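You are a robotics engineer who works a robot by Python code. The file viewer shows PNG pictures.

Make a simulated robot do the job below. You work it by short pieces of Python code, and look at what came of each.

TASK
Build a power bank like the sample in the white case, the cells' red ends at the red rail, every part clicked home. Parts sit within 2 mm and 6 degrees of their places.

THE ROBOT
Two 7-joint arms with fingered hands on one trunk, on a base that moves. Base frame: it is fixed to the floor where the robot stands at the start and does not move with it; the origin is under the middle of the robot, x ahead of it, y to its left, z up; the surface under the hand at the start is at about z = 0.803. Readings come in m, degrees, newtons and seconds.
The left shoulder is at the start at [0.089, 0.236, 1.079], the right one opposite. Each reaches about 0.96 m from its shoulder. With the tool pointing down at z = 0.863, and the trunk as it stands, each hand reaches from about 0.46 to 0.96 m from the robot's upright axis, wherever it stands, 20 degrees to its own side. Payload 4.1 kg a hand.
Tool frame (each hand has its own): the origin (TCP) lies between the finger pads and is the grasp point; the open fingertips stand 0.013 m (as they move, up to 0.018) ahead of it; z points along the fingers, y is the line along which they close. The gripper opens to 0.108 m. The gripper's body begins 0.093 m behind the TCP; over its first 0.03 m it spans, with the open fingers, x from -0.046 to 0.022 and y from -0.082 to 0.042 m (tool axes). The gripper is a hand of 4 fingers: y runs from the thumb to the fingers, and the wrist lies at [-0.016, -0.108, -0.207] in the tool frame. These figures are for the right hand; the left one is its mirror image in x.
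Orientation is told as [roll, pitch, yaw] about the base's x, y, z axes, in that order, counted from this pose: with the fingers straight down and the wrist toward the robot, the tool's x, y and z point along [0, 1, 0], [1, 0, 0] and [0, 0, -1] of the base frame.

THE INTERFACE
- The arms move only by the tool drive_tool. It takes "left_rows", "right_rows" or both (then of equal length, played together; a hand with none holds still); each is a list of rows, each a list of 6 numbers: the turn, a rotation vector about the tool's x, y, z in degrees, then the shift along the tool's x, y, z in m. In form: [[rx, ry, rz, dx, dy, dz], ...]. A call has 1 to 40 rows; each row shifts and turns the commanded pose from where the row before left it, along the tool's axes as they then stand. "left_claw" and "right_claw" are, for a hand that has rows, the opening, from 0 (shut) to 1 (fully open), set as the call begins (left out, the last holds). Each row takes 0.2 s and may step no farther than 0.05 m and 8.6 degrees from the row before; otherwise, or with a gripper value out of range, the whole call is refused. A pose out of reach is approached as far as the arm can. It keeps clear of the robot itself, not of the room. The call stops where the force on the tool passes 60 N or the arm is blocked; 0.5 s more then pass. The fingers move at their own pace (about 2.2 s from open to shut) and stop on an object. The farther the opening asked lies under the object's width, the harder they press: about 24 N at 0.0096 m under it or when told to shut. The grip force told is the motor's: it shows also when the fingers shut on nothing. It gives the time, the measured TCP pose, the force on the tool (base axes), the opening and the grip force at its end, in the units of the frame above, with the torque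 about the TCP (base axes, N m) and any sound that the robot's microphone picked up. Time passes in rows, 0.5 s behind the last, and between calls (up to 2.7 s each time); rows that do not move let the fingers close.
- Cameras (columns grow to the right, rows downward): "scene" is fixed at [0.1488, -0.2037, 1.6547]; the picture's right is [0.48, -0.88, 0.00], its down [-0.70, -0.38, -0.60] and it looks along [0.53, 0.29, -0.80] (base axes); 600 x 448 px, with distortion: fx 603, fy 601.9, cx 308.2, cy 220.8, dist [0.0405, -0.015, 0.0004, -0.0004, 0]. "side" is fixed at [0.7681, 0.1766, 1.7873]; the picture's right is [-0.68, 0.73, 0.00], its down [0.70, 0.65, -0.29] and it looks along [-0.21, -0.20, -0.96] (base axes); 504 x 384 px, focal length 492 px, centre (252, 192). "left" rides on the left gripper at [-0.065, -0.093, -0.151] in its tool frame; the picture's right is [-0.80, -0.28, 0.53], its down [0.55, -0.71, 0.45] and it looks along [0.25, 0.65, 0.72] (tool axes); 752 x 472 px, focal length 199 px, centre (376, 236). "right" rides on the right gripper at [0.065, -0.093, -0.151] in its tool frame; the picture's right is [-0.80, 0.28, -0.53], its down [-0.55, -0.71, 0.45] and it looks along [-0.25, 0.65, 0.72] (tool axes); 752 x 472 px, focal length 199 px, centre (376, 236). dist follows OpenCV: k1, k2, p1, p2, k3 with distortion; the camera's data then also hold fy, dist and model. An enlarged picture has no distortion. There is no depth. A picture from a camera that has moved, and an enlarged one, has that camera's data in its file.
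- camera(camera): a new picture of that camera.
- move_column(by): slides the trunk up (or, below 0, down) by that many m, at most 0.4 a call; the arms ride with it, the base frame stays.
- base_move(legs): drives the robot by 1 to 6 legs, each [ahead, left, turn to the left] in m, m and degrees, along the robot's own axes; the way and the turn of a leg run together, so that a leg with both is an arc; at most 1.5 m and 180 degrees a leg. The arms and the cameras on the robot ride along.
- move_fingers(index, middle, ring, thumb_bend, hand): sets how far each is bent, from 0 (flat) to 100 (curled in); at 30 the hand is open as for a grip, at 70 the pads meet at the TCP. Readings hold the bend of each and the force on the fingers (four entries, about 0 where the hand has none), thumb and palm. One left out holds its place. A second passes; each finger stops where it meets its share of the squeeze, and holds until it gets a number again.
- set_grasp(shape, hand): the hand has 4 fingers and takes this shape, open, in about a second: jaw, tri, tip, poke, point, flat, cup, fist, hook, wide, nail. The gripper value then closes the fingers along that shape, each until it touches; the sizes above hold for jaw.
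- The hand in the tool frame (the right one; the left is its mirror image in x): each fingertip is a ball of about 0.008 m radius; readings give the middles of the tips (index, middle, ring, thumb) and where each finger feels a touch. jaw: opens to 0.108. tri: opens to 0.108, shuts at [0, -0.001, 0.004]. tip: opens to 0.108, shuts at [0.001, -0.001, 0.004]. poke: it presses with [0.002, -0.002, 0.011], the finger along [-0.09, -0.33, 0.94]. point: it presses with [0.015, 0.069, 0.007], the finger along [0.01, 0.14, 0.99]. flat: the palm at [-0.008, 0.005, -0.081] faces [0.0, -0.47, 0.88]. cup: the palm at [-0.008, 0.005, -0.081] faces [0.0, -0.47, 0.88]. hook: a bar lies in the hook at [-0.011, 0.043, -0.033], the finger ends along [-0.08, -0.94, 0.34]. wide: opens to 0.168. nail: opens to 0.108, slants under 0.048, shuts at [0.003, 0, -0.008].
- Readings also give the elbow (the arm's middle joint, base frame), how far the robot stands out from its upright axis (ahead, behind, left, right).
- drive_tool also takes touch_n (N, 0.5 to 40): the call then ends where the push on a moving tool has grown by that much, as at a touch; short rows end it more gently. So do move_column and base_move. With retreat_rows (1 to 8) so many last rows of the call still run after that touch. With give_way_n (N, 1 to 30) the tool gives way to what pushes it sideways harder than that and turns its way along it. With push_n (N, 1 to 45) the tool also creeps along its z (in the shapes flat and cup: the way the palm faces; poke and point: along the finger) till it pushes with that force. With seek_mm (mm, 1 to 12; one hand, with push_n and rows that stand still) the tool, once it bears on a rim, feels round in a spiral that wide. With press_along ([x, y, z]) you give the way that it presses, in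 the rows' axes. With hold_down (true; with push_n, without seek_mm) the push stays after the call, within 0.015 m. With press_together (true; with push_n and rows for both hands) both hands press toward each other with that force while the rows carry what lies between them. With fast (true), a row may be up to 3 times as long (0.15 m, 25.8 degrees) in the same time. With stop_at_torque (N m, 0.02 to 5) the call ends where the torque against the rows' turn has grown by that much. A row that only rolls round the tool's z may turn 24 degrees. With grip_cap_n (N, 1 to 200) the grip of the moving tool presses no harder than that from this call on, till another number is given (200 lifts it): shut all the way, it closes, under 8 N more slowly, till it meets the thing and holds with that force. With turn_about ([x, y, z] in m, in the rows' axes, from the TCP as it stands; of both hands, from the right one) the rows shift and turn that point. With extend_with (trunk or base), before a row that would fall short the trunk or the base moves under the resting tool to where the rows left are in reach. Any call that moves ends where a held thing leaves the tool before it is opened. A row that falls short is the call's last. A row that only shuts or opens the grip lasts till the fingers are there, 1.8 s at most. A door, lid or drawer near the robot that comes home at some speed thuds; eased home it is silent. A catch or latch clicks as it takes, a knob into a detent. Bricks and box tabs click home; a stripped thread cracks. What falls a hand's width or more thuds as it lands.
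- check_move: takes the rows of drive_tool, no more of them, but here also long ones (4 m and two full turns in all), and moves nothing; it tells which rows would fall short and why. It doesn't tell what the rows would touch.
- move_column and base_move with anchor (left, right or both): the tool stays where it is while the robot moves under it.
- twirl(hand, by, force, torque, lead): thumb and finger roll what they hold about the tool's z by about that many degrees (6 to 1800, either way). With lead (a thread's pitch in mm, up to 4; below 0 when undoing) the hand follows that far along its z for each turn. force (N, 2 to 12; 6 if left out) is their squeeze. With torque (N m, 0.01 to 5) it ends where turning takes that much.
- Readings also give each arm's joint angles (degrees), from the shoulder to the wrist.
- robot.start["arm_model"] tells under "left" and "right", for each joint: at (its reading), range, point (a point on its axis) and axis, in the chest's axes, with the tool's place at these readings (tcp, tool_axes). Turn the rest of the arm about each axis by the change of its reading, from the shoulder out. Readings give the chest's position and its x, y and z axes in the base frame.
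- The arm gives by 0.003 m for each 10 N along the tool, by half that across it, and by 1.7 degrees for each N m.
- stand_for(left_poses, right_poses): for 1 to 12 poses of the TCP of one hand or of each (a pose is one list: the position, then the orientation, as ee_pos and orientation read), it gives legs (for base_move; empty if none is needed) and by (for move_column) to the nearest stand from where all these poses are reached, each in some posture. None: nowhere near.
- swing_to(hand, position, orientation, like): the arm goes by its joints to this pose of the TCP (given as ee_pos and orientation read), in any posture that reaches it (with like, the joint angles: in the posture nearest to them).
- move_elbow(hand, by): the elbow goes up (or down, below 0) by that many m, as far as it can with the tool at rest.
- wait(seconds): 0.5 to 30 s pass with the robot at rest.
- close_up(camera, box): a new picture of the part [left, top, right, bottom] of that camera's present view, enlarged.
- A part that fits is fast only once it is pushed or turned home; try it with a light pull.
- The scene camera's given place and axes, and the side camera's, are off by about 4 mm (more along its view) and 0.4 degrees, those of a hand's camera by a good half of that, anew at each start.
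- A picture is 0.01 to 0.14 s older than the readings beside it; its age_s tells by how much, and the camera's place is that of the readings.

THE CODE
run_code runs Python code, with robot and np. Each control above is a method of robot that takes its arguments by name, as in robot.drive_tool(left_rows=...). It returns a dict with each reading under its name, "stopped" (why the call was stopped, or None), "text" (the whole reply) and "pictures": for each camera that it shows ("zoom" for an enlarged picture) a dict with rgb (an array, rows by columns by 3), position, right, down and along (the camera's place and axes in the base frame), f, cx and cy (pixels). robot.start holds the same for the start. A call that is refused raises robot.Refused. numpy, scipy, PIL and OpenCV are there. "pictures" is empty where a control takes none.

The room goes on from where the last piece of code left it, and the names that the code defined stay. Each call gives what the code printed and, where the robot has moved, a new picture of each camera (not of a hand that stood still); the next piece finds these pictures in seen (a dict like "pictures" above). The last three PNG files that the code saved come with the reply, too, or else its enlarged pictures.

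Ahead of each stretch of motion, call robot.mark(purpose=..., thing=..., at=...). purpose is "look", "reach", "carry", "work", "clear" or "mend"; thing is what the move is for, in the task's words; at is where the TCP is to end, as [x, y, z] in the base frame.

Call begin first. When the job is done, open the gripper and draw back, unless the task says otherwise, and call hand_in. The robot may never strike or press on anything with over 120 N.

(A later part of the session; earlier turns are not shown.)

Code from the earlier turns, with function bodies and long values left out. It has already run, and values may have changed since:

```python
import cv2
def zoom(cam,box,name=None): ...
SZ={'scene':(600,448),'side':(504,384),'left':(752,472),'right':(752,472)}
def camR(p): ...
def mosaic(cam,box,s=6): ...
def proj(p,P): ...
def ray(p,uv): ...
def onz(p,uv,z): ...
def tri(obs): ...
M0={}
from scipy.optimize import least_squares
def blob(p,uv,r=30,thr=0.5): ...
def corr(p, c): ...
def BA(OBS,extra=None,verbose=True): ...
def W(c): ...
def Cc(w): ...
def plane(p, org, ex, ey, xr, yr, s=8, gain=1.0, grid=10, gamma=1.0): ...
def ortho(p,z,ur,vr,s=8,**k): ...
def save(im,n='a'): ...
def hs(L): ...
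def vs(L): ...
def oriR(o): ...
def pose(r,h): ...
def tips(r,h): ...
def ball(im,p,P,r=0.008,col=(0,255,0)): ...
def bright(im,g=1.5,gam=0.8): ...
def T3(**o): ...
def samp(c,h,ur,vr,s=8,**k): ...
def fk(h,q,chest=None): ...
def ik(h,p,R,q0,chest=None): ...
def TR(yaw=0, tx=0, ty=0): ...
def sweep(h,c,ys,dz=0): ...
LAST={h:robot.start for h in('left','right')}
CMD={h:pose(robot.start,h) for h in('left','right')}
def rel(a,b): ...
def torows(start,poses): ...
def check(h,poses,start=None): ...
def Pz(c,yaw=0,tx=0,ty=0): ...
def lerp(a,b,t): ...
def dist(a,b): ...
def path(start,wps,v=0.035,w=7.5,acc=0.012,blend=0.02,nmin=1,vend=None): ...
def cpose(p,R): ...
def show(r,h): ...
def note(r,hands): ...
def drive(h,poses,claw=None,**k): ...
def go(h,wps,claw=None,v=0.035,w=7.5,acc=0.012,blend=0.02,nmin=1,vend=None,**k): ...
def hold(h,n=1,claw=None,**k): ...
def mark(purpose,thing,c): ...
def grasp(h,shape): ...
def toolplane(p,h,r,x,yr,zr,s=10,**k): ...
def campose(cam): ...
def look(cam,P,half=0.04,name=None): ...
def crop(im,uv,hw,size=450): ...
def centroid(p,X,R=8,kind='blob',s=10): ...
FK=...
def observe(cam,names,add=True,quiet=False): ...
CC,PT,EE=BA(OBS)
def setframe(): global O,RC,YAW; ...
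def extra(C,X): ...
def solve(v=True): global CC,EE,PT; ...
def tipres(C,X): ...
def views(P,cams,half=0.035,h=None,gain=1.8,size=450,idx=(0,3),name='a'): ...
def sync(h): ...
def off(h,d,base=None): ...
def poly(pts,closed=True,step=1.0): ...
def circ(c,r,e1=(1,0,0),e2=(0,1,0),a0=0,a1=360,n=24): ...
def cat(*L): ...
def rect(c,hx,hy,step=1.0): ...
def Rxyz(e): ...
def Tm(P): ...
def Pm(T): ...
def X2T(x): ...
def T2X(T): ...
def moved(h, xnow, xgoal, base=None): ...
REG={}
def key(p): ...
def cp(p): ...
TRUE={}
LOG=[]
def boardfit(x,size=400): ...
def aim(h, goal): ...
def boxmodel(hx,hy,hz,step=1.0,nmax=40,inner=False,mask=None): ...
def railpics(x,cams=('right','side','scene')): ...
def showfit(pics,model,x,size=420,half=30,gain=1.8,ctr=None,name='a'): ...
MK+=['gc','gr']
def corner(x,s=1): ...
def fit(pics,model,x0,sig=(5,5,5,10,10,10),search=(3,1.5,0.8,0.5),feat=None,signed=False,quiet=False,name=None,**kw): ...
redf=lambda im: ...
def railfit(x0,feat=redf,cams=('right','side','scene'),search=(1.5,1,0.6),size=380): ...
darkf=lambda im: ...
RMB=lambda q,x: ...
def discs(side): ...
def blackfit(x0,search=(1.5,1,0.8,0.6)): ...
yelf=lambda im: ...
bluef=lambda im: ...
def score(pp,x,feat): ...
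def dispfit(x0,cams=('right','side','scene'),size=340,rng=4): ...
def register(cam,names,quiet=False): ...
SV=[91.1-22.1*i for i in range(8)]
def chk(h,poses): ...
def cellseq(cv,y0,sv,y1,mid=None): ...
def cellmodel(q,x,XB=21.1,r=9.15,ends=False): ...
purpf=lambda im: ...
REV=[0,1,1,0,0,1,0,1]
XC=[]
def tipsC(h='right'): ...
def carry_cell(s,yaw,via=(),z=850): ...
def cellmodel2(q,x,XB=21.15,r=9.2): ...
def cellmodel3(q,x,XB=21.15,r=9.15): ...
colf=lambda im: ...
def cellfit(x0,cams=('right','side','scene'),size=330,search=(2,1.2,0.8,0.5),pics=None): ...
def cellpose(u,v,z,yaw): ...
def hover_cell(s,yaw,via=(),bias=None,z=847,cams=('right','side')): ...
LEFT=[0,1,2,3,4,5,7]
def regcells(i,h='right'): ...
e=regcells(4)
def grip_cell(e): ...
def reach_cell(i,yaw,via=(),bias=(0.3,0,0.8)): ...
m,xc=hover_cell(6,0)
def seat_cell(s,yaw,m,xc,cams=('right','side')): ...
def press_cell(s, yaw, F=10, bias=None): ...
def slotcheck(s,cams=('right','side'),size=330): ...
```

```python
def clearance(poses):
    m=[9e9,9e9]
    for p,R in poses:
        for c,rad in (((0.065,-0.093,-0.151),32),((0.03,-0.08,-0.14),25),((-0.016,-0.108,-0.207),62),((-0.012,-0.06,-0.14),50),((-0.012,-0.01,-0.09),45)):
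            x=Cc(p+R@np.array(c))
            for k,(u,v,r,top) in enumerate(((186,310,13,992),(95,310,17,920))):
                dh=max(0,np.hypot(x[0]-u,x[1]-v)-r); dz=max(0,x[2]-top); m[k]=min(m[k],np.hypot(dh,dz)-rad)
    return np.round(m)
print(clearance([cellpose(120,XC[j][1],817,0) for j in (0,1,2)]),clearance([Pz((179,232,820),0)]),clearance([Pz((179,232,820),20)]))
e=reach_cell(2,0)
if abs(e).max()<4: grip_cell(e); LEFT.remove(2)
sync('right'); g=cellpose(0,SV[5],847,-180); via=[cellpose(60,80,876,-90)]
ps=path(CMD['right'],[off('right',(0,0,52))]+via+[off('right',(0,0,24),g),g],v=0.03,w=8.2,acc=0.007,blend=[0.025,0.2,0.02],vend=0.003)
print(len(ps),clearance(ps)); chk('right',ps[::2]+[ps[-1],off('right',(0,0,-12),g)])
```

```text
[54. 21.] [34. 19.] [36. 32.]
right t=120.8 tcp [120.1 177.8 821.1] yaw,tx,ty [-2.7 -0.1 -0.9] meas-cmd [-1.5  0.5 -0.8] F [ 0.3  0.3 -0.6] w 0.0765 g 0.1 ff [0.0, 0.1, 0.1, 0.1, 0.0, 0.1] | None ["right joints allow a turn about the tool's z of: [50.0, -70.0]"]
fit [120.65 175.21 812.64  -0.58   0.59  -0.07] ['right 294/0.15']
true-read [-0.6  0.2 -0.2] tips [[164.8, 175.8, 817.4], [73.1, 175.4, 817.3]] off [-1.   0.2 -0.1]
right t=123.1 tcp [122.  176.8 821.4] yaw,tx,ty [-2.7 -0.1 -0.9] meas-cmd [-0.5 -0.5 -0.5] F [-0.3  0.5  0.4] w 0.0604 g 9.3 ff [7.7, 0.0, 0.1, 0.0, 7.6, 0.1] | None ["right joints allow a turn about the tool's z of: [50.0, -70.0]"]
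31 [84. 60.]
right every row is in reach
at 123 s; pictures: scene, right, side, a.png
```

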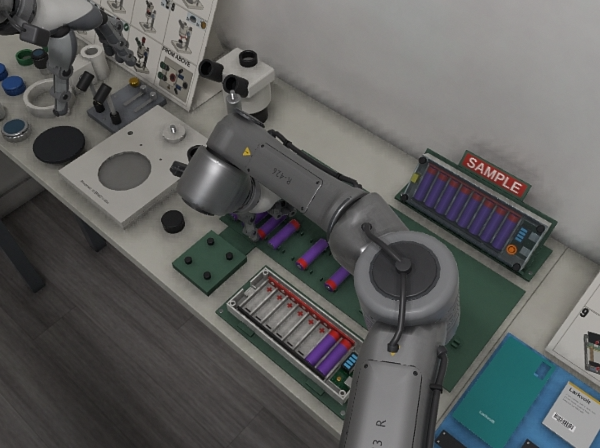

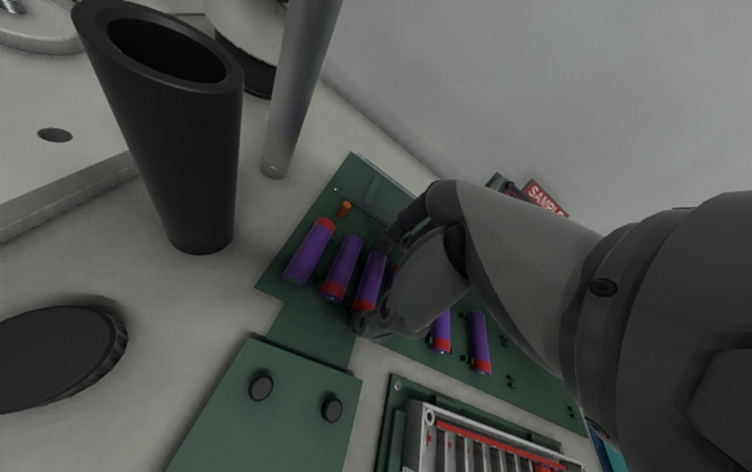

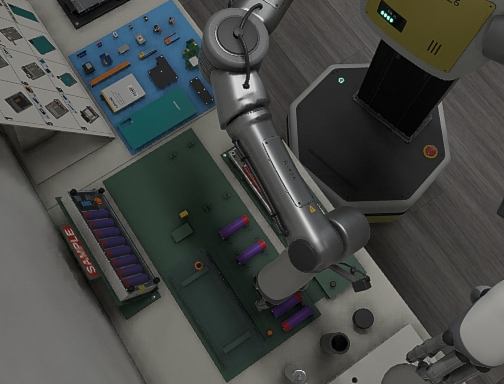

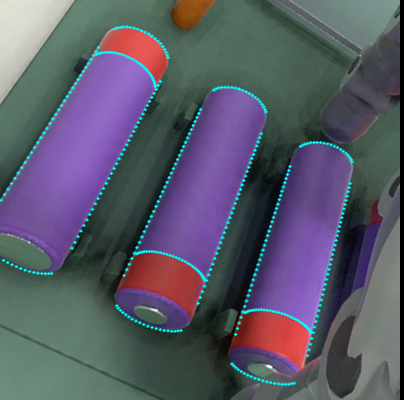

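```python
m,xc=hover_cell(5,-180,via=via,bias=(0,0,0),z=850,cams=('right','side','scene'))
print(LAST['right']['right_joint angles'],LAST['right']['right_elbow'])
```

```text
right t=129.8 tcp [ -1.  -20.5 851.7] yaw,tx,ty [177.8   0.1   0.6] meas-cmd [ 0.2  0.8 -1.8] F [-0.3  0.9 -0.6] w 0.0605 g 9.0 ff [8.1, 0.0, 0.0, 0.0, 8.2, 0.1] | None ["right joints allow a turn about the tool's z of: [190.0, -250.0]"]
reg right n5 dNR dFL dFR rms 0.17 true [ -0.7 -20.  852.8] [177.7   0.    0.7] true-read [0.27 0.53 1.09]
tips [[-34.1, -17.5, 849.5], [40.5, -16.9, 848.6]] mid [  3.2  -17.2  849.05] slot -19.400000000000006
fit [  3.61 -19.19 846.25  -0.    -2.59  -1.26] ['right 72/0.17', 'side 0/9.00', 'scene 34/0.31']
[100.5, 36.2, -109.2, 83.2, -31.8, 76.8, 58.8] [0.4546, -0.3061, 1.1767]
at 130 s; pictures: scene, right, side, a.png
```

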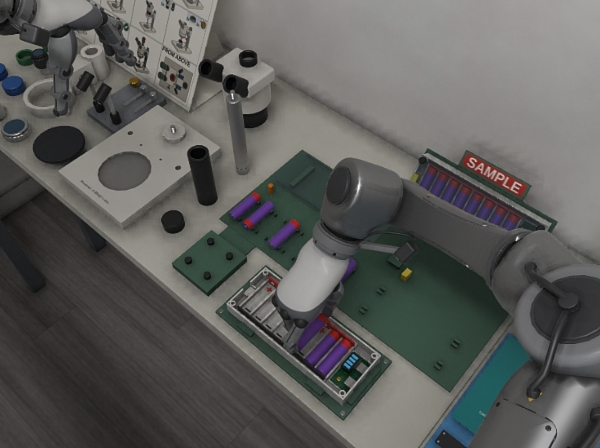

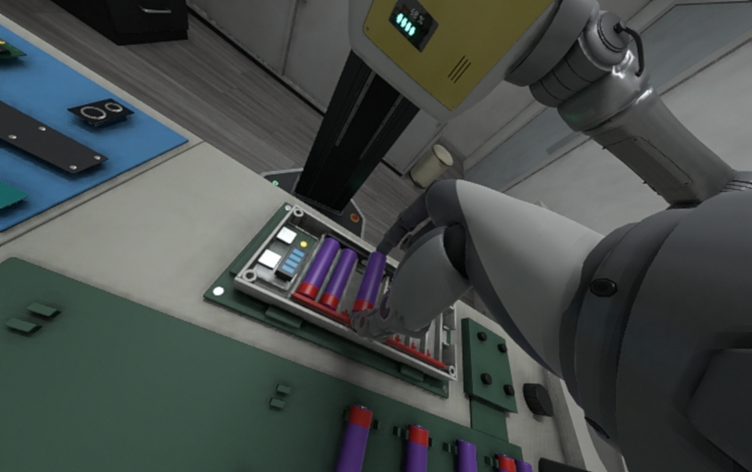

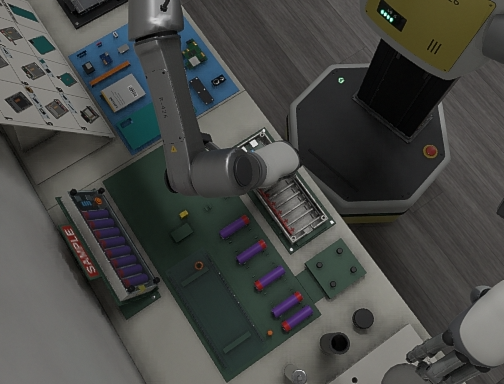

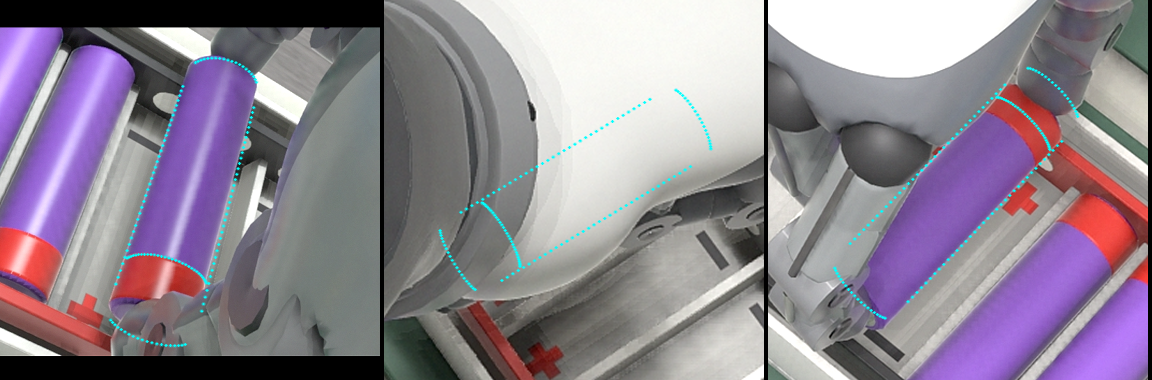

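```python
REGD={}
def cp(p):
    if p.get('done'): return p
    c=CC[p['cam']].copy(); k=key(p)
    if k in REGD:
        q=corr(p,c); D=REGD[k]; q['position']=D[:3,:3]@q['position']+D[:3,3]
        for n in('right','down','along'): q[n]=D[:3,:3]@q[n]
        q['done']=True; return q
    if k in REG: c=c+REG[k]
    else:
        for q,e in EE:
            if q is p: c=c+e
    q=corr(p,c); q['done']=True; return q
ZT=828.9
CASE=cat(*[circ((a*37,b*109,ZT),r,n=n) for a in(-1,1) for b in(-1,1) for r,n in((2.85,20),(4.6,28))],
  *[poly([(a*u,-102,ZT),(a*u,102,ZT)],False,3) for a in(-1,1) for u in(42.05,43.95)],
  *[poly([(-31,-v,ZT),(31,-v,ZT)],False,2) for v in(114.05,115.95)],
  *[poly([(a*10,v,ZT),(a*31,v,ZT)],False,2) for a in(-1,1) for v in(114.05,115.95)],
  *[circ((a*51,b*123.1,807.2),3.0,n=20) for a in(-1,1) for b in(-1,1)])
xs=fit([M0['side'],M0['scene'],M0['right']],(CASE[0]-[0,0,829],CASE[1]),(0,0,829,0,0,0),search=(0.8,0.5,0.4))
def regcase(h='right',size=300,extra=None,show=False):
    P,R=pose(LAST[h],h); c=Cc(P); piv=np.array([c[0],c[1],829.]); b=campose(h)
    sg=1 if (Cc(b['position'])[1]>c[1]) else -1
    pp=[look(h,W((0,v,829)),0.06) for v in (np.clip(c[1]+sg*25,-70,70),sg*85)]
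    k=key(pp[0]); REGD.pop(k,None)
    CM=CASE if extra is None else cat(CASE,extra)
    def model(q,x):
        Pp=CM[0]; T=(W(Pp)-P)@R*1000; cam=(q['position']-P)@R*1000
        # leave out what the hand hides
        uv=proj(dict(q,f=199.,cx=376.,cy=236.),W(Pp)); hid=(uv[:,0]>352)&(uv[:,1]>178)&(uv[:,1]<345)&(uv[:,0]>410-(uv[:,1]-200)*0.5)|((uv[:,0]>470)&(uv[:,1]>178))
        return Pp[~hid]-piv,CM[1][~hid]
    x=fit(pp,model,np.r_[piv,0,0,0],sig=(.4,.4,.4,.04,.04,.04),search=(0.95,0.95,0.8,0.5,0.4),quiet=False)
    D=X2T(np.r_[piv,0,0,0])@np.linalg.inv(X2T(x)); q0=corr(pp[0],CC[h]); q1=cp(pp[0])
    D1=Tm((q1['position'],camR(q1).T))@np.linalg.inv(Tm((q0['position'],camR(q0).T)))
    if show: showfit(pp,model,x,500,75)
    D=D@D1; REGD[k]=D; TRUE[h]=Pm(D@Tm((P,R))); LOG.append((h,P,R,TRUE[h],99))
    print('regcase true',*cpose(*TRUE[h]),'true-read',np.round((TRUE[h][0]-P)@RC*1000,2))
regcase(show=True); t=tipsC(); m=t.mean(0); print(t,m)
import shutil; shutil.copy('a.png','b.png')
xc=cellfit(np.r_[m-[0.8,0,5.5],0,0,0],cams=('right','scene'),size=420,search=(2.5,1.5,1,0.8,0.5))
```

```text
fit [ -0.05  -0.01 828.86  -0.07  -0.06   0.  ] ['side 457/0.16', 'scene 412/0.22', 'right 208/0.33']
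fit [ -1.42 -20.84 827.5   -0.03   0.29  -0.07] ['right 153/0.19', 'right 182/0.19']
regcase true [ -0.5 -19.7 854.3] [177.8   0.1   0.4] true-read [0.54 0.84 2.6 ]
[[-33.8 -17.3 850.8]
 [ 40.7 -16.6 850.3]] [  3.45 -16.95 850.55]
fit [  0.47 -17.01 842.52  -0.     0.42   0.39] ['right 113/0.10', 'scene 28/0.60']
at 130 s; pictures: b.png, a.png
```

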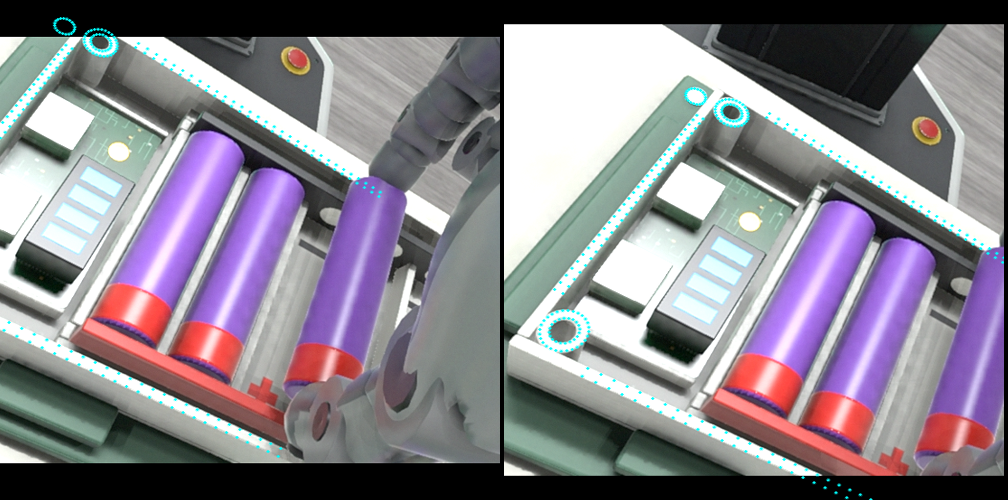

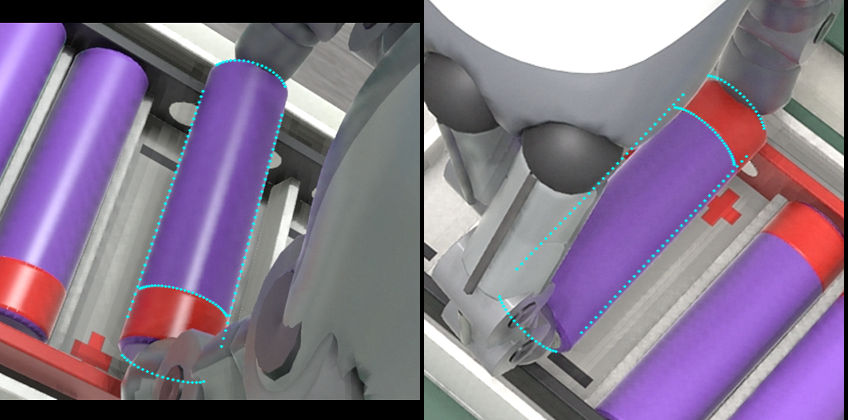

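```python
def seatedcell(q,s):
    P,Tn=cellmodel3(q,np.array([0,SV[s],ZC,0,0,0])); m=P[:,2]>2.5
    return P[m]+[0,SV[s],ZC],Tn[m]
ZC=819.0
ps=[look('scene',W((0,-52,822)),0.035)]
for s in (7,6): fit(ps,lambda q,x:(lambda P,T:(P[P[:,2]>1],T[P[:,2]>1]))(*cellmodel3(q,x)),(0,SV[s],ZC,0,0,0),sig=(2,2,.02,.01,.02,.05),search=(1,0.6,0.5),feat=colf)
ph=[look('right',W((0,-60,822)),0.05)]
for s in (7,6): fit(ph,lambda q,x:(lambda P,T:(P[P[:,2]>1],T[P[:,2]>1]))(*cellmodel3(q,x)),(0,SV[s],ZC,0,0,0),sig=(2,2,.02,.01,.02,.05),search=(1,0.6,0.5),feat=colf)
L=[]
for n,c,rs in (('dFR',(51,-123.1,807.2),(3,)),('dNR',(-51,-123.1,807.2),(3,)),('dFL',(51,123.1,807.2),(3,)),('bFR',(37,-109,828.8),(2.85,4.6)),('bNR',(-37,-109,828.8),(2.85,4.6)),('bFL',(37,109,828.8),(2.85,4.6)),('gc',(-18.1,-88.3,813.2),(3,)),('n5',(-23.7,-19.6,809.4),(1.3,))):
    p=look('right',W(c),0.01); im=ortho(p,c[2],(c[0]-7,c[0]+7),(c[1]-7,c[1]+7),12,grid=0).copy()
    for r_ in rs: cv2.circle(im,(84*16,84*16),int(r_*12*16),(255,0,0),1,cv2.LINE_AA,4)
    cv2.putText(im,n,(2,12),0,0.5,(255,255,0)); L.append(im)
save(hs(L),'a')
```

```text
fit [ -0.01 -64.27 819.    -0.     0.     0.26] ['scene 72/0.05']
fit [ -0.05 -42.43 819.     0.     0.    -0.16] ['scene 71/0.08']
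fit [  0.18 -63.88 819.    -0.     0.01   0.55] ['right 70/0.05']
fit [  0.14 -41.79 819.    -0.     0.01  -0.01] ['right 69/0.11']
at 130 s; pictures: a.png
```

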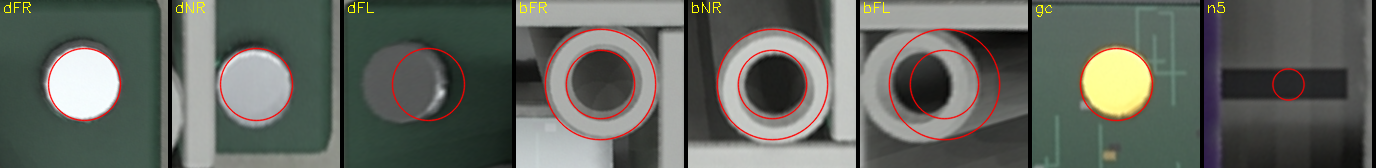

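```python
CIRC={**{n:(3.02,) for n in('dFR','dNR','dFL','dNL')},**{n:(2.85,4.6) for n in('bFR','bNR','bFL','bNL')},'gc':(2.95,),'ring':(5.3,8.0)}
def findcirc(p,X,rs,rng=3.5,s=10):
    c=Cc(X); R=max(rs)+rng+1
    im=ortho(p,c[2],(c[0]-R,c[0]+R),(c[1]-R,c[1]+R),s,grid=0).astype(np.float32); im=cv2.GaussianBlur(np.sqrt(im)*16,(0,0),1.3)
    gx=cv2.Sobel(im,cv2.CV_32F,1,0)/8; gy=cv2.Sobel(im,cv2.CV_32F,0,1)/8
    t=np.linspace(0,2*np.pi,40,endpoint=False); ct,st=np.cos(t),np.sin(t)
    def sc(G):
        S=[]
        for r in rs:
            x=(G[:,0,None]+r*s*ct).astype(np.float32); y=(G[:,1,None]+r*s*st).astype(np.float32)
            g=(cv2.remap(gx,x,y,cv2.INTER_LINEAR)*ct[:,None]+cv2.remap(gy,x,y,cv2.INTER_LINEAR)*st[:,None])
            S.append(np.linalg.norm(g,axis=2))
        return np.concatenate(S,1)
    g=np.arange(-rng*s,rng*s+.1,1.5); G=np.array(np.meshgrid(g,g)).reshape(2,-1).T+R*s
    b=G[np.sqrt(sc(G)).mean(1).argmax()]
    g=np.arange(-2,2.01,0.25); G=np.array(np.meshgrid(g,g)).reshape(2,-1).T+b; S=sc(G); j=np.sqrt(S).mean(1).argmax(); b=G[j]
    return np.array([c[0]+R-b[1]/s,c[1]+R-b[0]/s,c[2]]),float((S[j]>3).mean())
def register(cam,names=None,quiet=False):
    names=names or MK; ob=[];b=campose(cam); Wd,Hd=SZ[cam]; pics=[]
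    for n in names:
        uv=proj(b,PT[n])
        if not(6<uv[0]<Wd-6 and 6<uv[1]<Hd-6) or (PT[n]-b['position'])@b['along']<0: continue
        R,kind,a0,a1=(9,'c',0,0) if n in CIRC else (FK.get(n) or FK[n[0]])
        p=None
        for q in pics:
            c=Cc(PT[n]); u=proj(q,W([c+[a*(R+2),d*(R+2),0] for a in(-1,1) for d in(-1,1)]))
            if u.min()>0 and u[:,0].max()<q['rgb'].shape[1] and u[:,1].max()<q['rgb'].shape[0]: p=q
        if p is None: p=look(cam,PT[n],0.028); pics.append(p); REGD.pop(key(p),None); REG.pop(key(p),None)
        X=PT[n]
        if kind=='c':
            c,qual=findcirc(p,X,CIRC[n])
            if qual<0.72: continue
            X=W(c)
        else:
            for it in range(2):
                c,a=centroid(p,X,R,kind)
                if c is None and it==0:
                    for d in ((1.5,0),(-1.5,0),(0,2),(0,-2)):
                        c,a=centroid(p,W(Cc(X)+[d[0],d[1],0]),R,kind)
                        if c is not None and a0<a<a1: break
                if c is None: break
                X=W(c)
            if c is None or not a0<a<a1: continue
        ob.append((p,n,proj(cp(p),X)))
    P,R=pose(LAST[cam],cam)
    if not ob: print('no marks'); TRUE[cam]=(P,R); return
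    def res(e): return np.concatenate([(proj(corr(p,CC[cam]+e),PT[n])-uv)/p['f']*((PT[n]-p['position'])@p['along'])/0.00012 for p,n,uv in ob]+[e/np.array([.0025]*3+[.001]*3)])
    drop=[]
    while True:
        s=least_squares(res,np.zeros(6),x_scale=1e-3,loss='soft_l1'); er=np.linalg.norm(s.fun[:-6].reshape(-1,2),axis=1)
        if er.max()<2.5 or len(ob)<=4: break
        drop.append(ob.pop(int(er.argmax()))[1])
    e=s.x; p=ob[0][0]; REG[key(p)]=e
    q=corr(p,CC[cam]+e); q0=corr(p,CC[cam])
    D=Tm((q['position'],camR(q).T))@np.linalg.inv(Tm((q0['position'],camR(q0).T)))
    TRUE[cam]=Pm(D@Tm((P,R))); LOG.append((cam,P,R,TRUE[cam],len(ob)))
    if not quiet: print('reg',' '.join(o[1] for o in ob),'drop',drop,'rms %.2f'%(np.sqrt((s.fun[:-6]**2).mean())*0.12),'true',*cpose(*TRUE[cam]),'true-read',np.round((TRUE[cam][0]-P)@RC*1000,2))
    return TRUE[cam]
MK=['p%d'%i for i in range(6)]+['n%d'%i for i in range(6)]+['dNL','dNR','dFL','dFR','bNL','bNR','bFL','bFR','gc']
register('right'); t=tipsC(); m=t.mean(0); print(t,m)
xc=cellfit(np.r_[m-[0.8,0.5,5.5],0,0,0],cams=('right','scene'),size=420,search=(2,1.5,1,0.8,0.5))
```

```text
reg dNR dFL dFR bNR bFL bFR drop ['gc', 'n5'] rms 0.13 true [ -0.7 -19.8 852.7] [177.7  -0.    0.6] true-read [0.29 0.74 0.99]
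[[-34.1 -17.3 849.3]
 [ 40.5 -16.8 848.6]] [  3.2  -17.05 848.95]
fit [  0.71 -17.4  841.77  -0.     0.22   0.05] ['right 110/0.14', 'scene 67/0.07']
at 130 s; pictures: a.png
```

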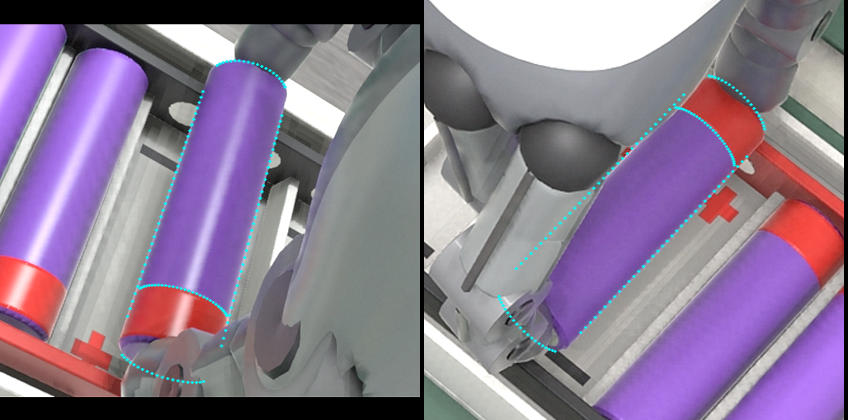

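```python
SV=[90.6-22.1*i for i in range(8)]
def seat_cell(s,yaw,xc):
    t=tipsC(); dz=838.2-t[:,2].min(); du=-xc[0]; dv=SV[s]-xc[1]
    z0=Cc(pose(LAST['right'],'right')[0])[2]
    r=go('right',[off('right',(du,dv,dz*0.3)),off('right',(du,dv,dz))],v=0.002,acc=0.003,blend=0.001,touch_n=2)
    got=Cc(pose(r,'right')[0])[2]-z0; print('asked',np.round([du,dv,dz],1),'went %.1f'%got,'bottom at %.1f'%(xc[2]+got-9.2))
    if xc[2]+got-9.2>826.0: return False
    mark('clear','cell',Cc(CMD['right'][0]))
    drive('right',[off('right',(0,0,0.5))],claw=0.67)
    return True
def finish_cell(s,yaw,xc,cams):
    if not seat_cell(s,yaw,xc): return False
    x=cellfit(np.array([0,SV[s],820.2,0,0,0]),cams=cams,search=(1,0.8,0.5),size=300)
    if abs(x[2]-820.2)<1.6 and abs(x[4])<2:
        ok=press_cell(s,yaw); print('snap',ok); return ok
def show(r,h):
    p,R=pose(r,h); c,e=cpose(p,R)
    snd=[l for l in r['text'].split('\n') if l.startswith('heard') or not l.startswith(('left_','right_','time','trunk','robot x','stands','chest','right joints','left joints','stopped'))]
    print('t=%.1f'%r['time'],c,e,'err',np.round((p-CMD[h][0])@RC*1000,1),'F',np.round(np.array(r[h+'_ft_force'])@RC,1),'w',r[h+'_width'],'g',r[h+'_grip_force'],r[h+'_finger forces'][:5],'|',(r['stopped'] or '')[:90],snd)
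ok=finish_cell(5,-180,xc,('right','scene'))
```

```text
t=131.5 [ -1.9 -23.3 841.8] [177.8   0.1   0.6] err [ 0.   0.5 -1.3] F [-0.1  1.  -0.3] w 0.0605 g 8.8 [8.3, 0.0, 0.1, 0.0, 8.2] |  []
asked [ -0.7  -2.5 -10.4] went -9.9 bottom at 822.7
t=133.0 [ -1.9 -23.2 841.5] [177.8   0.1   0.6] err [ 0.1  0.7 -2.1] F [-0.1 -0.6  0.5] w 0.0736 g 0.1 [0.0, 0.0, 0.0, 0.1, 0.0] |  []
fit [  0.5  -20.14 817.84   0.     3.1    1.27] ['right 73/0.08', 'scene 73/0.19']
at 133 s; pictures: scene, right, side, a.png
```

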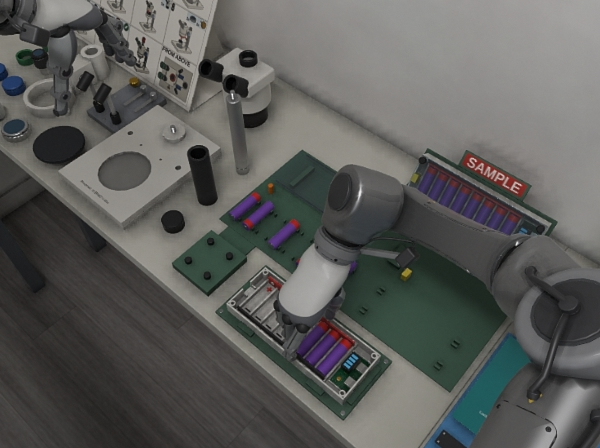

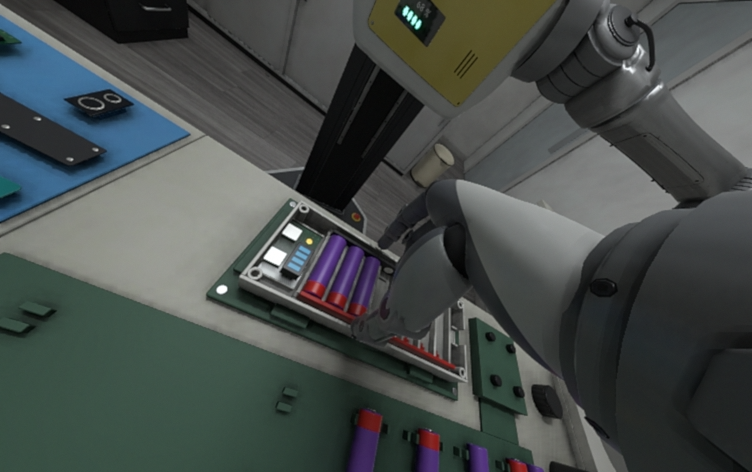

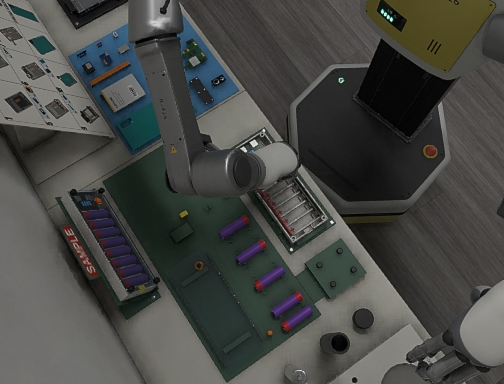

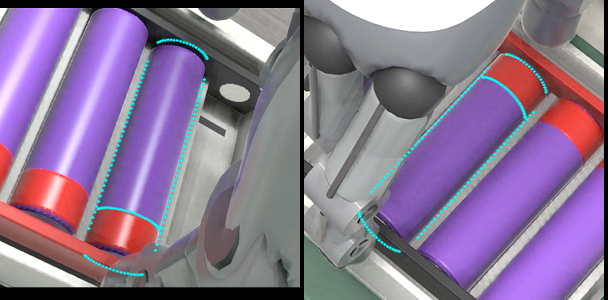

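```python
def finish_cell(s,yaw,xc,cams):
    if not seat_cell(s,yaw,xc): return False
    register('right',quiet=True)
    x=cellfit(np.array([0,SV[s],820.2,0,0,0]),cams=cams,search=(1,0.8,0.5),size=300)
    if abs(x[2]-820.2)<2.2 and abs(x[4])<2.5:
        ok=press_cell(s,yaw); print('snap',ok); return ok
ok=press_cell(5,-180); print(ok)
if ok:
    sync('right'); g=cellpose(120,XC[7][1],818,-180)
    t=check('right',[off('right',(0,0,30)),off('right',(0,0,52),g),g,off('right',(0,0,52),g),cellpose(60,10,876,-90),cellpose(0,SV[4],871,0),cellpose(0,SV[4],838,0)]).split('\n')[0]; print(t)
    if t.startswith('every'):
        e=reach_cell(7,-180,bias=(0,-0.5,0.5)); print(LAST['right']['right_joint angles'],LAST['right']['right_elbow'])
```

```text
t=134.1 [ -0.3 -22.2 845.4] [177.2  -0.1   0.8] err [ 1.2 -0.9  1.9] F [-0.5  0.2 -0.7] w 0.0442 g 0.0 [0.2, 0.0, 0.1, 0.1, 0.1] |  []
t=136.2 [ -2.1 -22.4 839.1] [177.1   0.    0.5] err [-0.6 -1.1  7.6] F [-0.5 -1.1  0.4] w 0.032 g 6.1 [0.0, 0.0, 0.1, 0.1, 0.0] | stopped in row 8 (right hand): the force on the tool changed by as much as was asked; the  ['heard: snap']
True
every row is in reach
t=140.1 [119.4  17.7 823. ] [177.3  -0.    1.2] err [ 0.7 -0.3  1.4] F [ 0.2 -0.3 -0.4] w 0.0763 g 0.1 [0.0, 0.0, 0.1, 0.0, 0.0] |  []
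fit [120.58  19.2  812.37  -0.    -0.     0.02] ['right 114/0.08']
true-read [-0.6  1.3  0. ] tips [[73.6, 21.3, 820.6], [165.4, 21.3, 819.4]] off [-0.5  0.8  2.6]
[93.9, 20.1, -111.3, 41.2, -29.4, 96.6, 44.0] [0.4759, -0.2191, 1.1011]
at 140 s; pictures: scene, right, side, a.png
```

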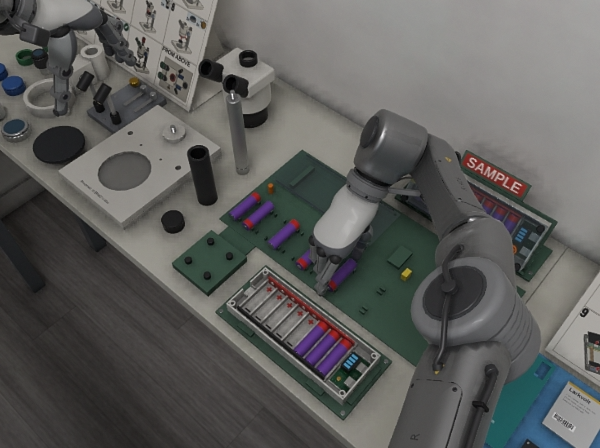

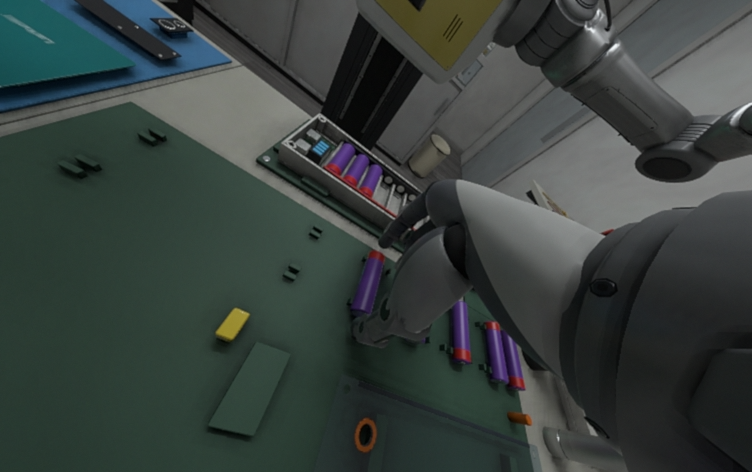

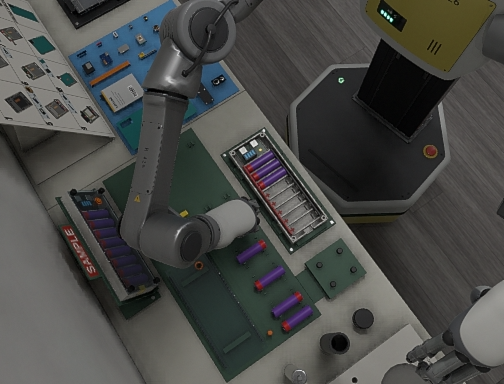

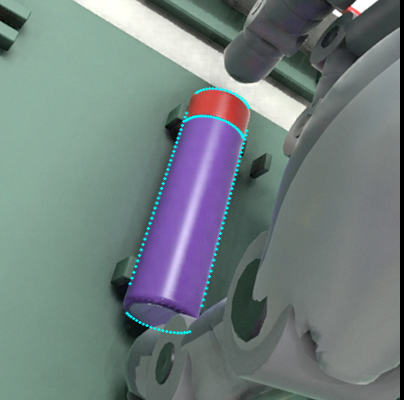

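```python
MK=['p%d'%i for i in range(5)]+['n%d'%i for i in range(5)]+['dNL','dNR','dFL','dFR','bNL','bNR','bFL','bFR']
def hover_cell(s,yaw,via=(),bias=(1.0,-0.7,0),z=847,cams=('right','side')):
    g=cellpose(bias[0],SV[s]+bias[1],z,yaw)
    mark('carry','cell',Cc(g[0])-[0,0,z-838.5]); sync('right')
    r=go('right',[off('right',(0,0,52))]+list(via)+[off('right',(0,0,24),g),g],v=0.03,w=8.2,acc=0.007,blend=[0.025]+[0.2]*len(via)+[0.02],vend=0.003)
    register('right'); t=tipsC(); print('tips',t.tolist(),'slot',round(SV[s],1))
    P,R=TRUE['right']; c=Cc(P+R@np.array([-0.002,-0.0016,0.0098]))
    return cellfit(np.r_[c,0,0,0],cams=cams,size=380,search=(2.5,2,1.2,0.8,0.5))
grip_cell(e); LEFT.remove(7)
xc=hover_cell(4,0,via=[cellpose(60,10,876,-90)])
```

```text
t=141.6 [119.9  18.5 818.5] [177.3  -0.    1.2] err [ 1.2  0.5 -0.5] F [ 0.5 -0.2 -0.2] w 0.0621 g 8.3 [7.7, 0.1, 0.0, 0.0, 7.9] |  []
t=148.4 [  3.9   3.  851. ] [-3.1 -0.1 -1. ] err [ 1.7 -0.4  0.5] F [-0.6  0.4  1.2] w 0.0613 g 8.4 [6.9, 0.0, 0.1, 0.1, 7.6] |  []
reg p0 p1 p2 p3 p4 n0 n1 n2 n3 n4 dNL bNR drop ['bNL', 'dFL', 'bFL', 'dNR'] rms 0.07 true [  2.6   3.5 851.2] [-3.3  0.1 -1.1] true-read [-1.27  0.46  0.14]
tips [[39.3, 1.5, 847.0], [-36.6, 1.9, 847.2]] slot 2.2
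fit [  1.26   1.43 842.1    0.     1.44   0.35] ['right 105/0.08', 'side 68/0.12']
at 148 s; pictures: scene, right, side, a.png
```

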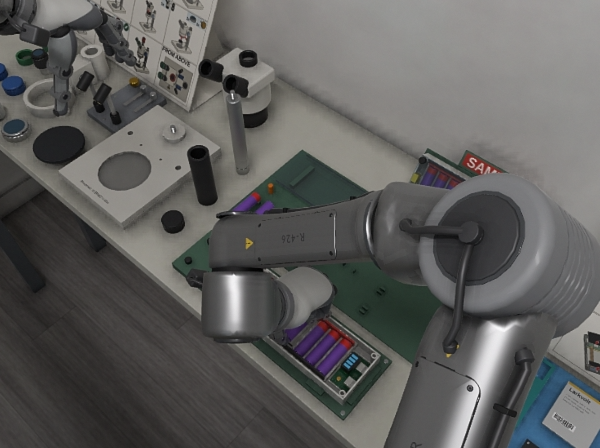

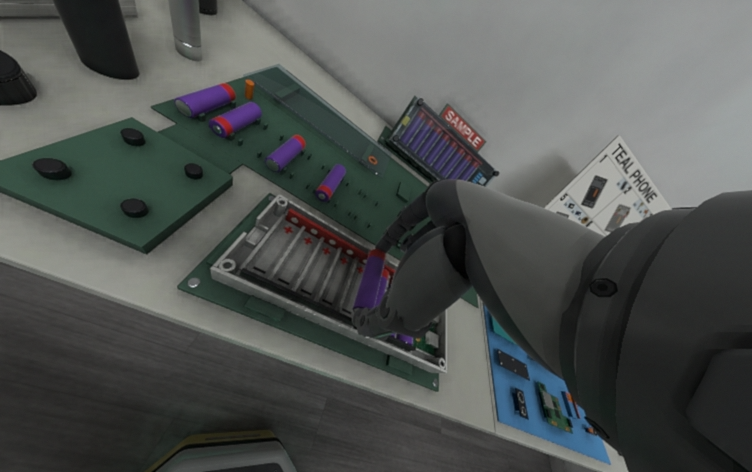

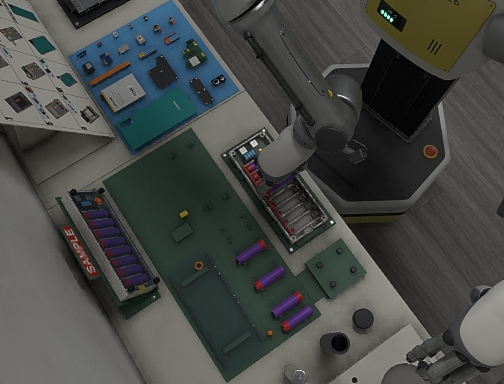

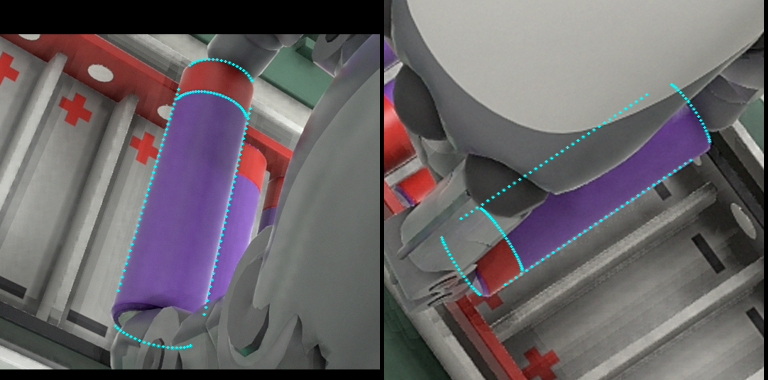

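```python
ok=finish_cell(4,0,xc,('right','side'))
print(LAST['right']['right_joint angles'],LAST['right']['right_elbow'])
def plan_ok(poses):
    t=check('right',poses).split('\n')[0]; print(t[:300]); return t.startswith('every')
if ok:
    sync('right'); g=cellpose(120,XC[1][1],818,0)
    if plan_ok([off('right',(0,0,30)),off('right',(0,0,52),g),g,off('right',(0,0,52),g),cellpose(60,115,876,-90),cellpose(0,SV[3],871,-180),cellpose(0,SV[3],838,-180)]):
        e=reach_cell(1,0); print(LAST['right']['right_joint angles'],LAST['right']['right_elbow'])
```

```text
t=149.8 [  0.2   3.4 841.7] [-3.1 -0.1 -1. ] err [-0.8 -0.8  0. ] F [1.4 0.3 0.3] w 0.0611 g 8.9 [7.6, 0.0, 0.0, 0.0, 7.5] |  []
asked [-1.3  0.8 -8.8] went -9.3 bottom at 823.6
t=151.3 [ -0.2   3.5 841.5] [-3.1 -0.1 -1. ] err [-1.2 -0.7 -0.7] F [0.2 0.1 0.2] w 0.0743 g 0.1 [0.0, 0.0, 0.0, 0.1, 0.0] |  []
fit [ -0.97   1.75 818.97   0.     0.49   0.13] ['right 66/0.18', 'side 80/0.04']
t=152.4 [  2.3   2.4 843.8] [-2.6 -0.1 -1. ] err [0.7 0.7 0.1] F [0.3 0.1 0.6] w 0.0436 g 0.2 [0.0, 0.0, 0.1, 0.0, 0.0] |  []
t=154.3 [  1.1   2.5 840.8] [-2.6 -0.1 -0.8] err [-0.6  0.8  9.1] F [ 1.  -0.3  1.3] w 0.0373 g 0.0 [0.0, 0.0, 0.0, 0.0, 2.0] | stopped in row 7 (right hand): the force on the tool changed by as much as was asked; the  ['heard: snap']
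snap True
[118.9, 27.9, -109.4, 112.6, -106.7, 69.8, -51.7] [0.4285, -0.2189, 1.2764]
every row is in reach
t=158.1 [120.5 206.7 822. ] [-2.7  0.1 -0.5] err [-1.  -1.5  0.1] F [-0.9  1.1  1. ] w 0.0781 g 0.1 [0.1, 0.0, 0.0, 0.0, 0.0] |  []
fit [121.15 205.76 812.92  -0.95  -0.    -0.02] ['right 212/0.13']
true-read [-1.1  0.6 -0.5] tips [[164.7, 205.3, 817.0], [73.8, 204.3, 818.4]] off [-0.8 -1.5  0.3]
[108.6, 4.3, -104.8, 55.2, -97.1, 67.2, -86.1] [0.4384, -0.0904, 1.1667]
at 158 s; pictures: scene, right, side, a.png
```

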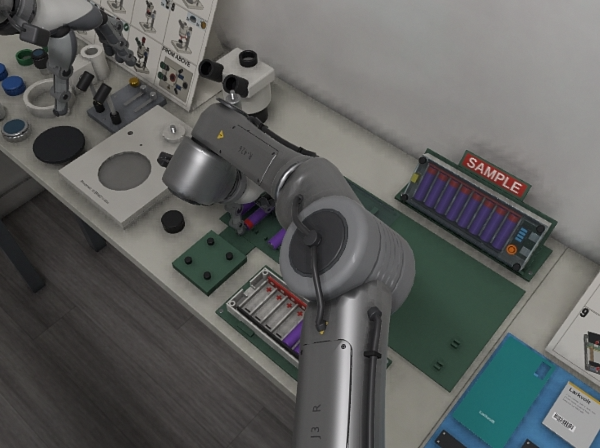

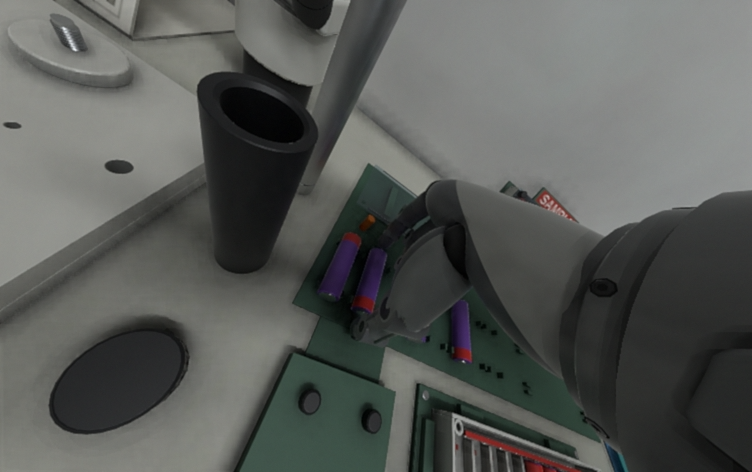

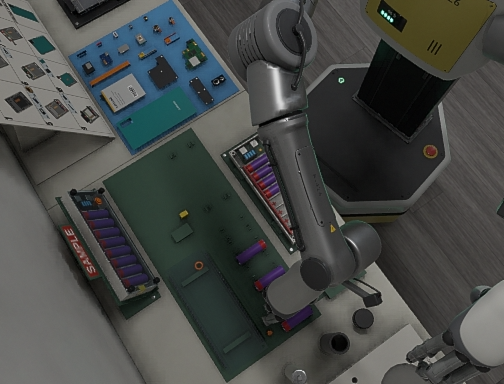

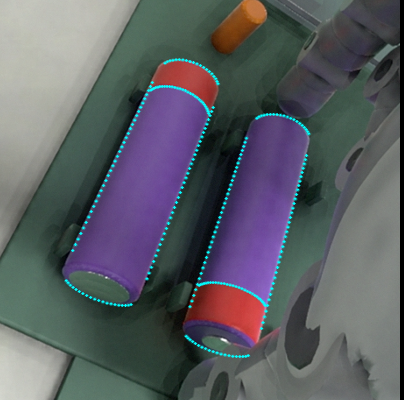

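```python
MK=['p%d'%i for i in range(4)]+['n%d'%i for i in range(4)]+['dNL','dNR','dFL','dFR','bNL','bNR','bFL','bFR']
grip_cell(e); LEFT.remove(1)
xc=hover_cell(3,-180,via=[cellpose(60,115,876,-90)],bias=(0,-1,0),z=847,cams=('right','scene'))
print(LAST['right']['right_joint angles'],LAST['right']['right_elbow'])
```

```text
t=159.6 [122.3 209.6 822.5] [-2.7  0.1 -0.5] err [ 0.8 -0.2  0.6] F [ 0.5 -0.6  1.4] w 0.0622 g 9.4 [6.9, 0.0, 0.1, 0.0, 6.8] |  []
t=166.3 [ -0.9  22.9 848. ] [177.3   0.1   0.7] err [ 0.4  1.5 -2.5] F [-0.9  0.5 -0.1] w 0.0608 g 9.4 [7.8, 0.0, 0.1, 0.0, 7.8] |  []
reg dFL dFR bNR bFR drop ['bFL'] rms 0.10 true [ -1.9  22.8 847.8] [177.2   0.    0.8] true-read [-1.05 -0.1  -0.2 ]
tips [[-36.8, 24.4, 843.7], [38.2, 25.2, 844.7]] slot 24.3
fit [  0.2   25.61 837.73  -0.     0.57  -0.02] ['right 94/0.10', 'scene 66/0.25']
[96.9, 30.4, -102.4, 75.8, -35.4, 80.4, 63.2] [0.4719, -0.2733, 1.1437]
at 166 s; pictures: scene, right, side, a.png
```

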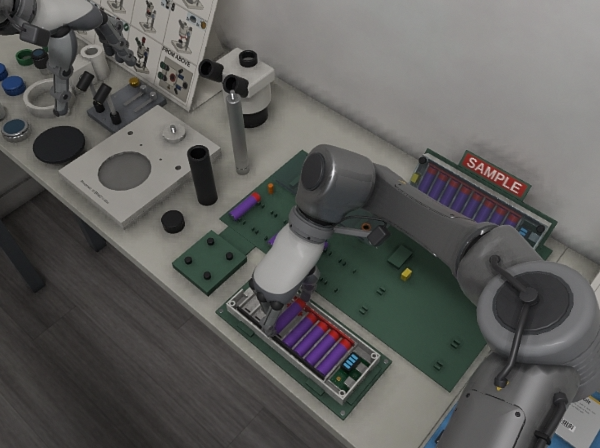

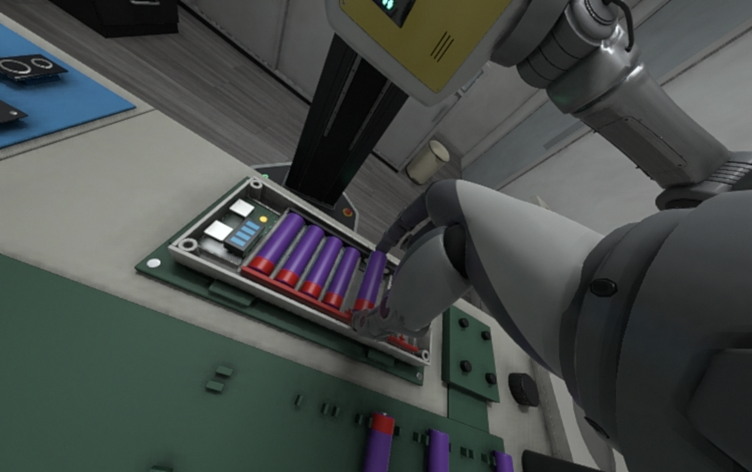

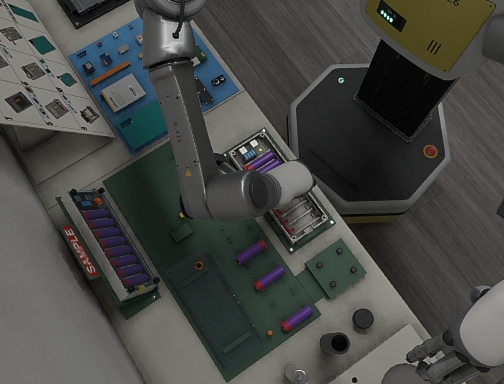

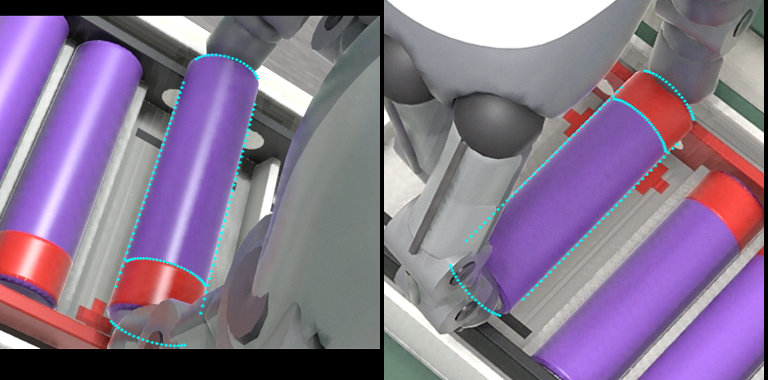

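```python
ok=finish_cell(3,-180,xc,('right','scene'))
if ok:
    sync('right'); g=cellpose(120,XC[5][1],818,-180); print(clearance([g]))
    if plan_ok([off('right',(0,0,30)),off('right',(0,0,52),g),g,off('right',(0,0,52),g),cellpose(60,64,876,-90),cellpose(0,SV[2],871,0),cellpose(0,SV[2],838,0)]):
        e=reach_cell(5,-180,bias=(0,-0.7,-0.5)); print(LAST['right']['right_joint angles'],LAST['right']['right_elbow'])
```

```text
t=167.6 [ -1.   20.4 842. ] [177.4   0.1   0.7] err [ 0.4  0.3 -3. ] F [ 0.5  0.7 -0.4] w 0.0608 g 9.1 [7.7, 0.0, 0.0, 0.1, 7.7] |  []
asked [-0.2 -1.3 -5.5] went -6.0 bottom at 822.5
t=169.1 [ -1.4  19.6 844.1] [177.4   0.1   0.7] err [ 0.1 -0.5 -1.4] F [ 0.8 -0.2  0.5] w 0.0748 g 0.1 [0.0, 0.1, 0.0, 0.0, 0.0] |  []
fit [ -0.7   25.29 818.1   -0.     0.42   0.01] ['right 96/0.15', 'scene 81/0.18']
t=171.3 [ -1.   23.6 843.8] [176.9  -0.2   0.8] err [-0.6 -1.2 -0.4] F [0.3 0.8 0.5] w 0.0454 g 0.0 [0.0, 0.1, 0.0, 0.0, 0.0] |  []
t=173.3 [ -0.1  25.6 838.9] [176.8  -0.1   0.5] err [0.3 0.9 6.7] F [ 1.5 -0.3  0.5] w 0.04 g 0.1 [0.0, 0.1, 0.1, 0.1, 1.1] | stopped in row 8 (right hand): the force on the tool changed by as much as was asked; the  ['heard: snap']
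snap True
[151. 159.]
every row is in reach
t=176.6 [120.   81.8 819.8] [177.4  -0.1   1. ] err [ 1.2  2.1 -0.8] F [-0.3  0.8  0. ] w 0.0767 g 0.1 [0.0, 0.0, 0.1, 0.1, 0.0] |  []
fit [121.17  82.04 812.78  -0.    -0.     0.18] ['right 115/0.09']
true-read [-1.2  0.3 -0.4] tips [[73.8, 84.3, 815.7], [163.4, 85.2, 815.2]] off [-1.4  2.4 -1.9]
[91.7, 3.8, -118.0, 13.6, -22.4, 107.8, 39.8] [0.4573, -0.1216, 1.0536]
at 177 s; pictures: scene, right, side, a.png
```

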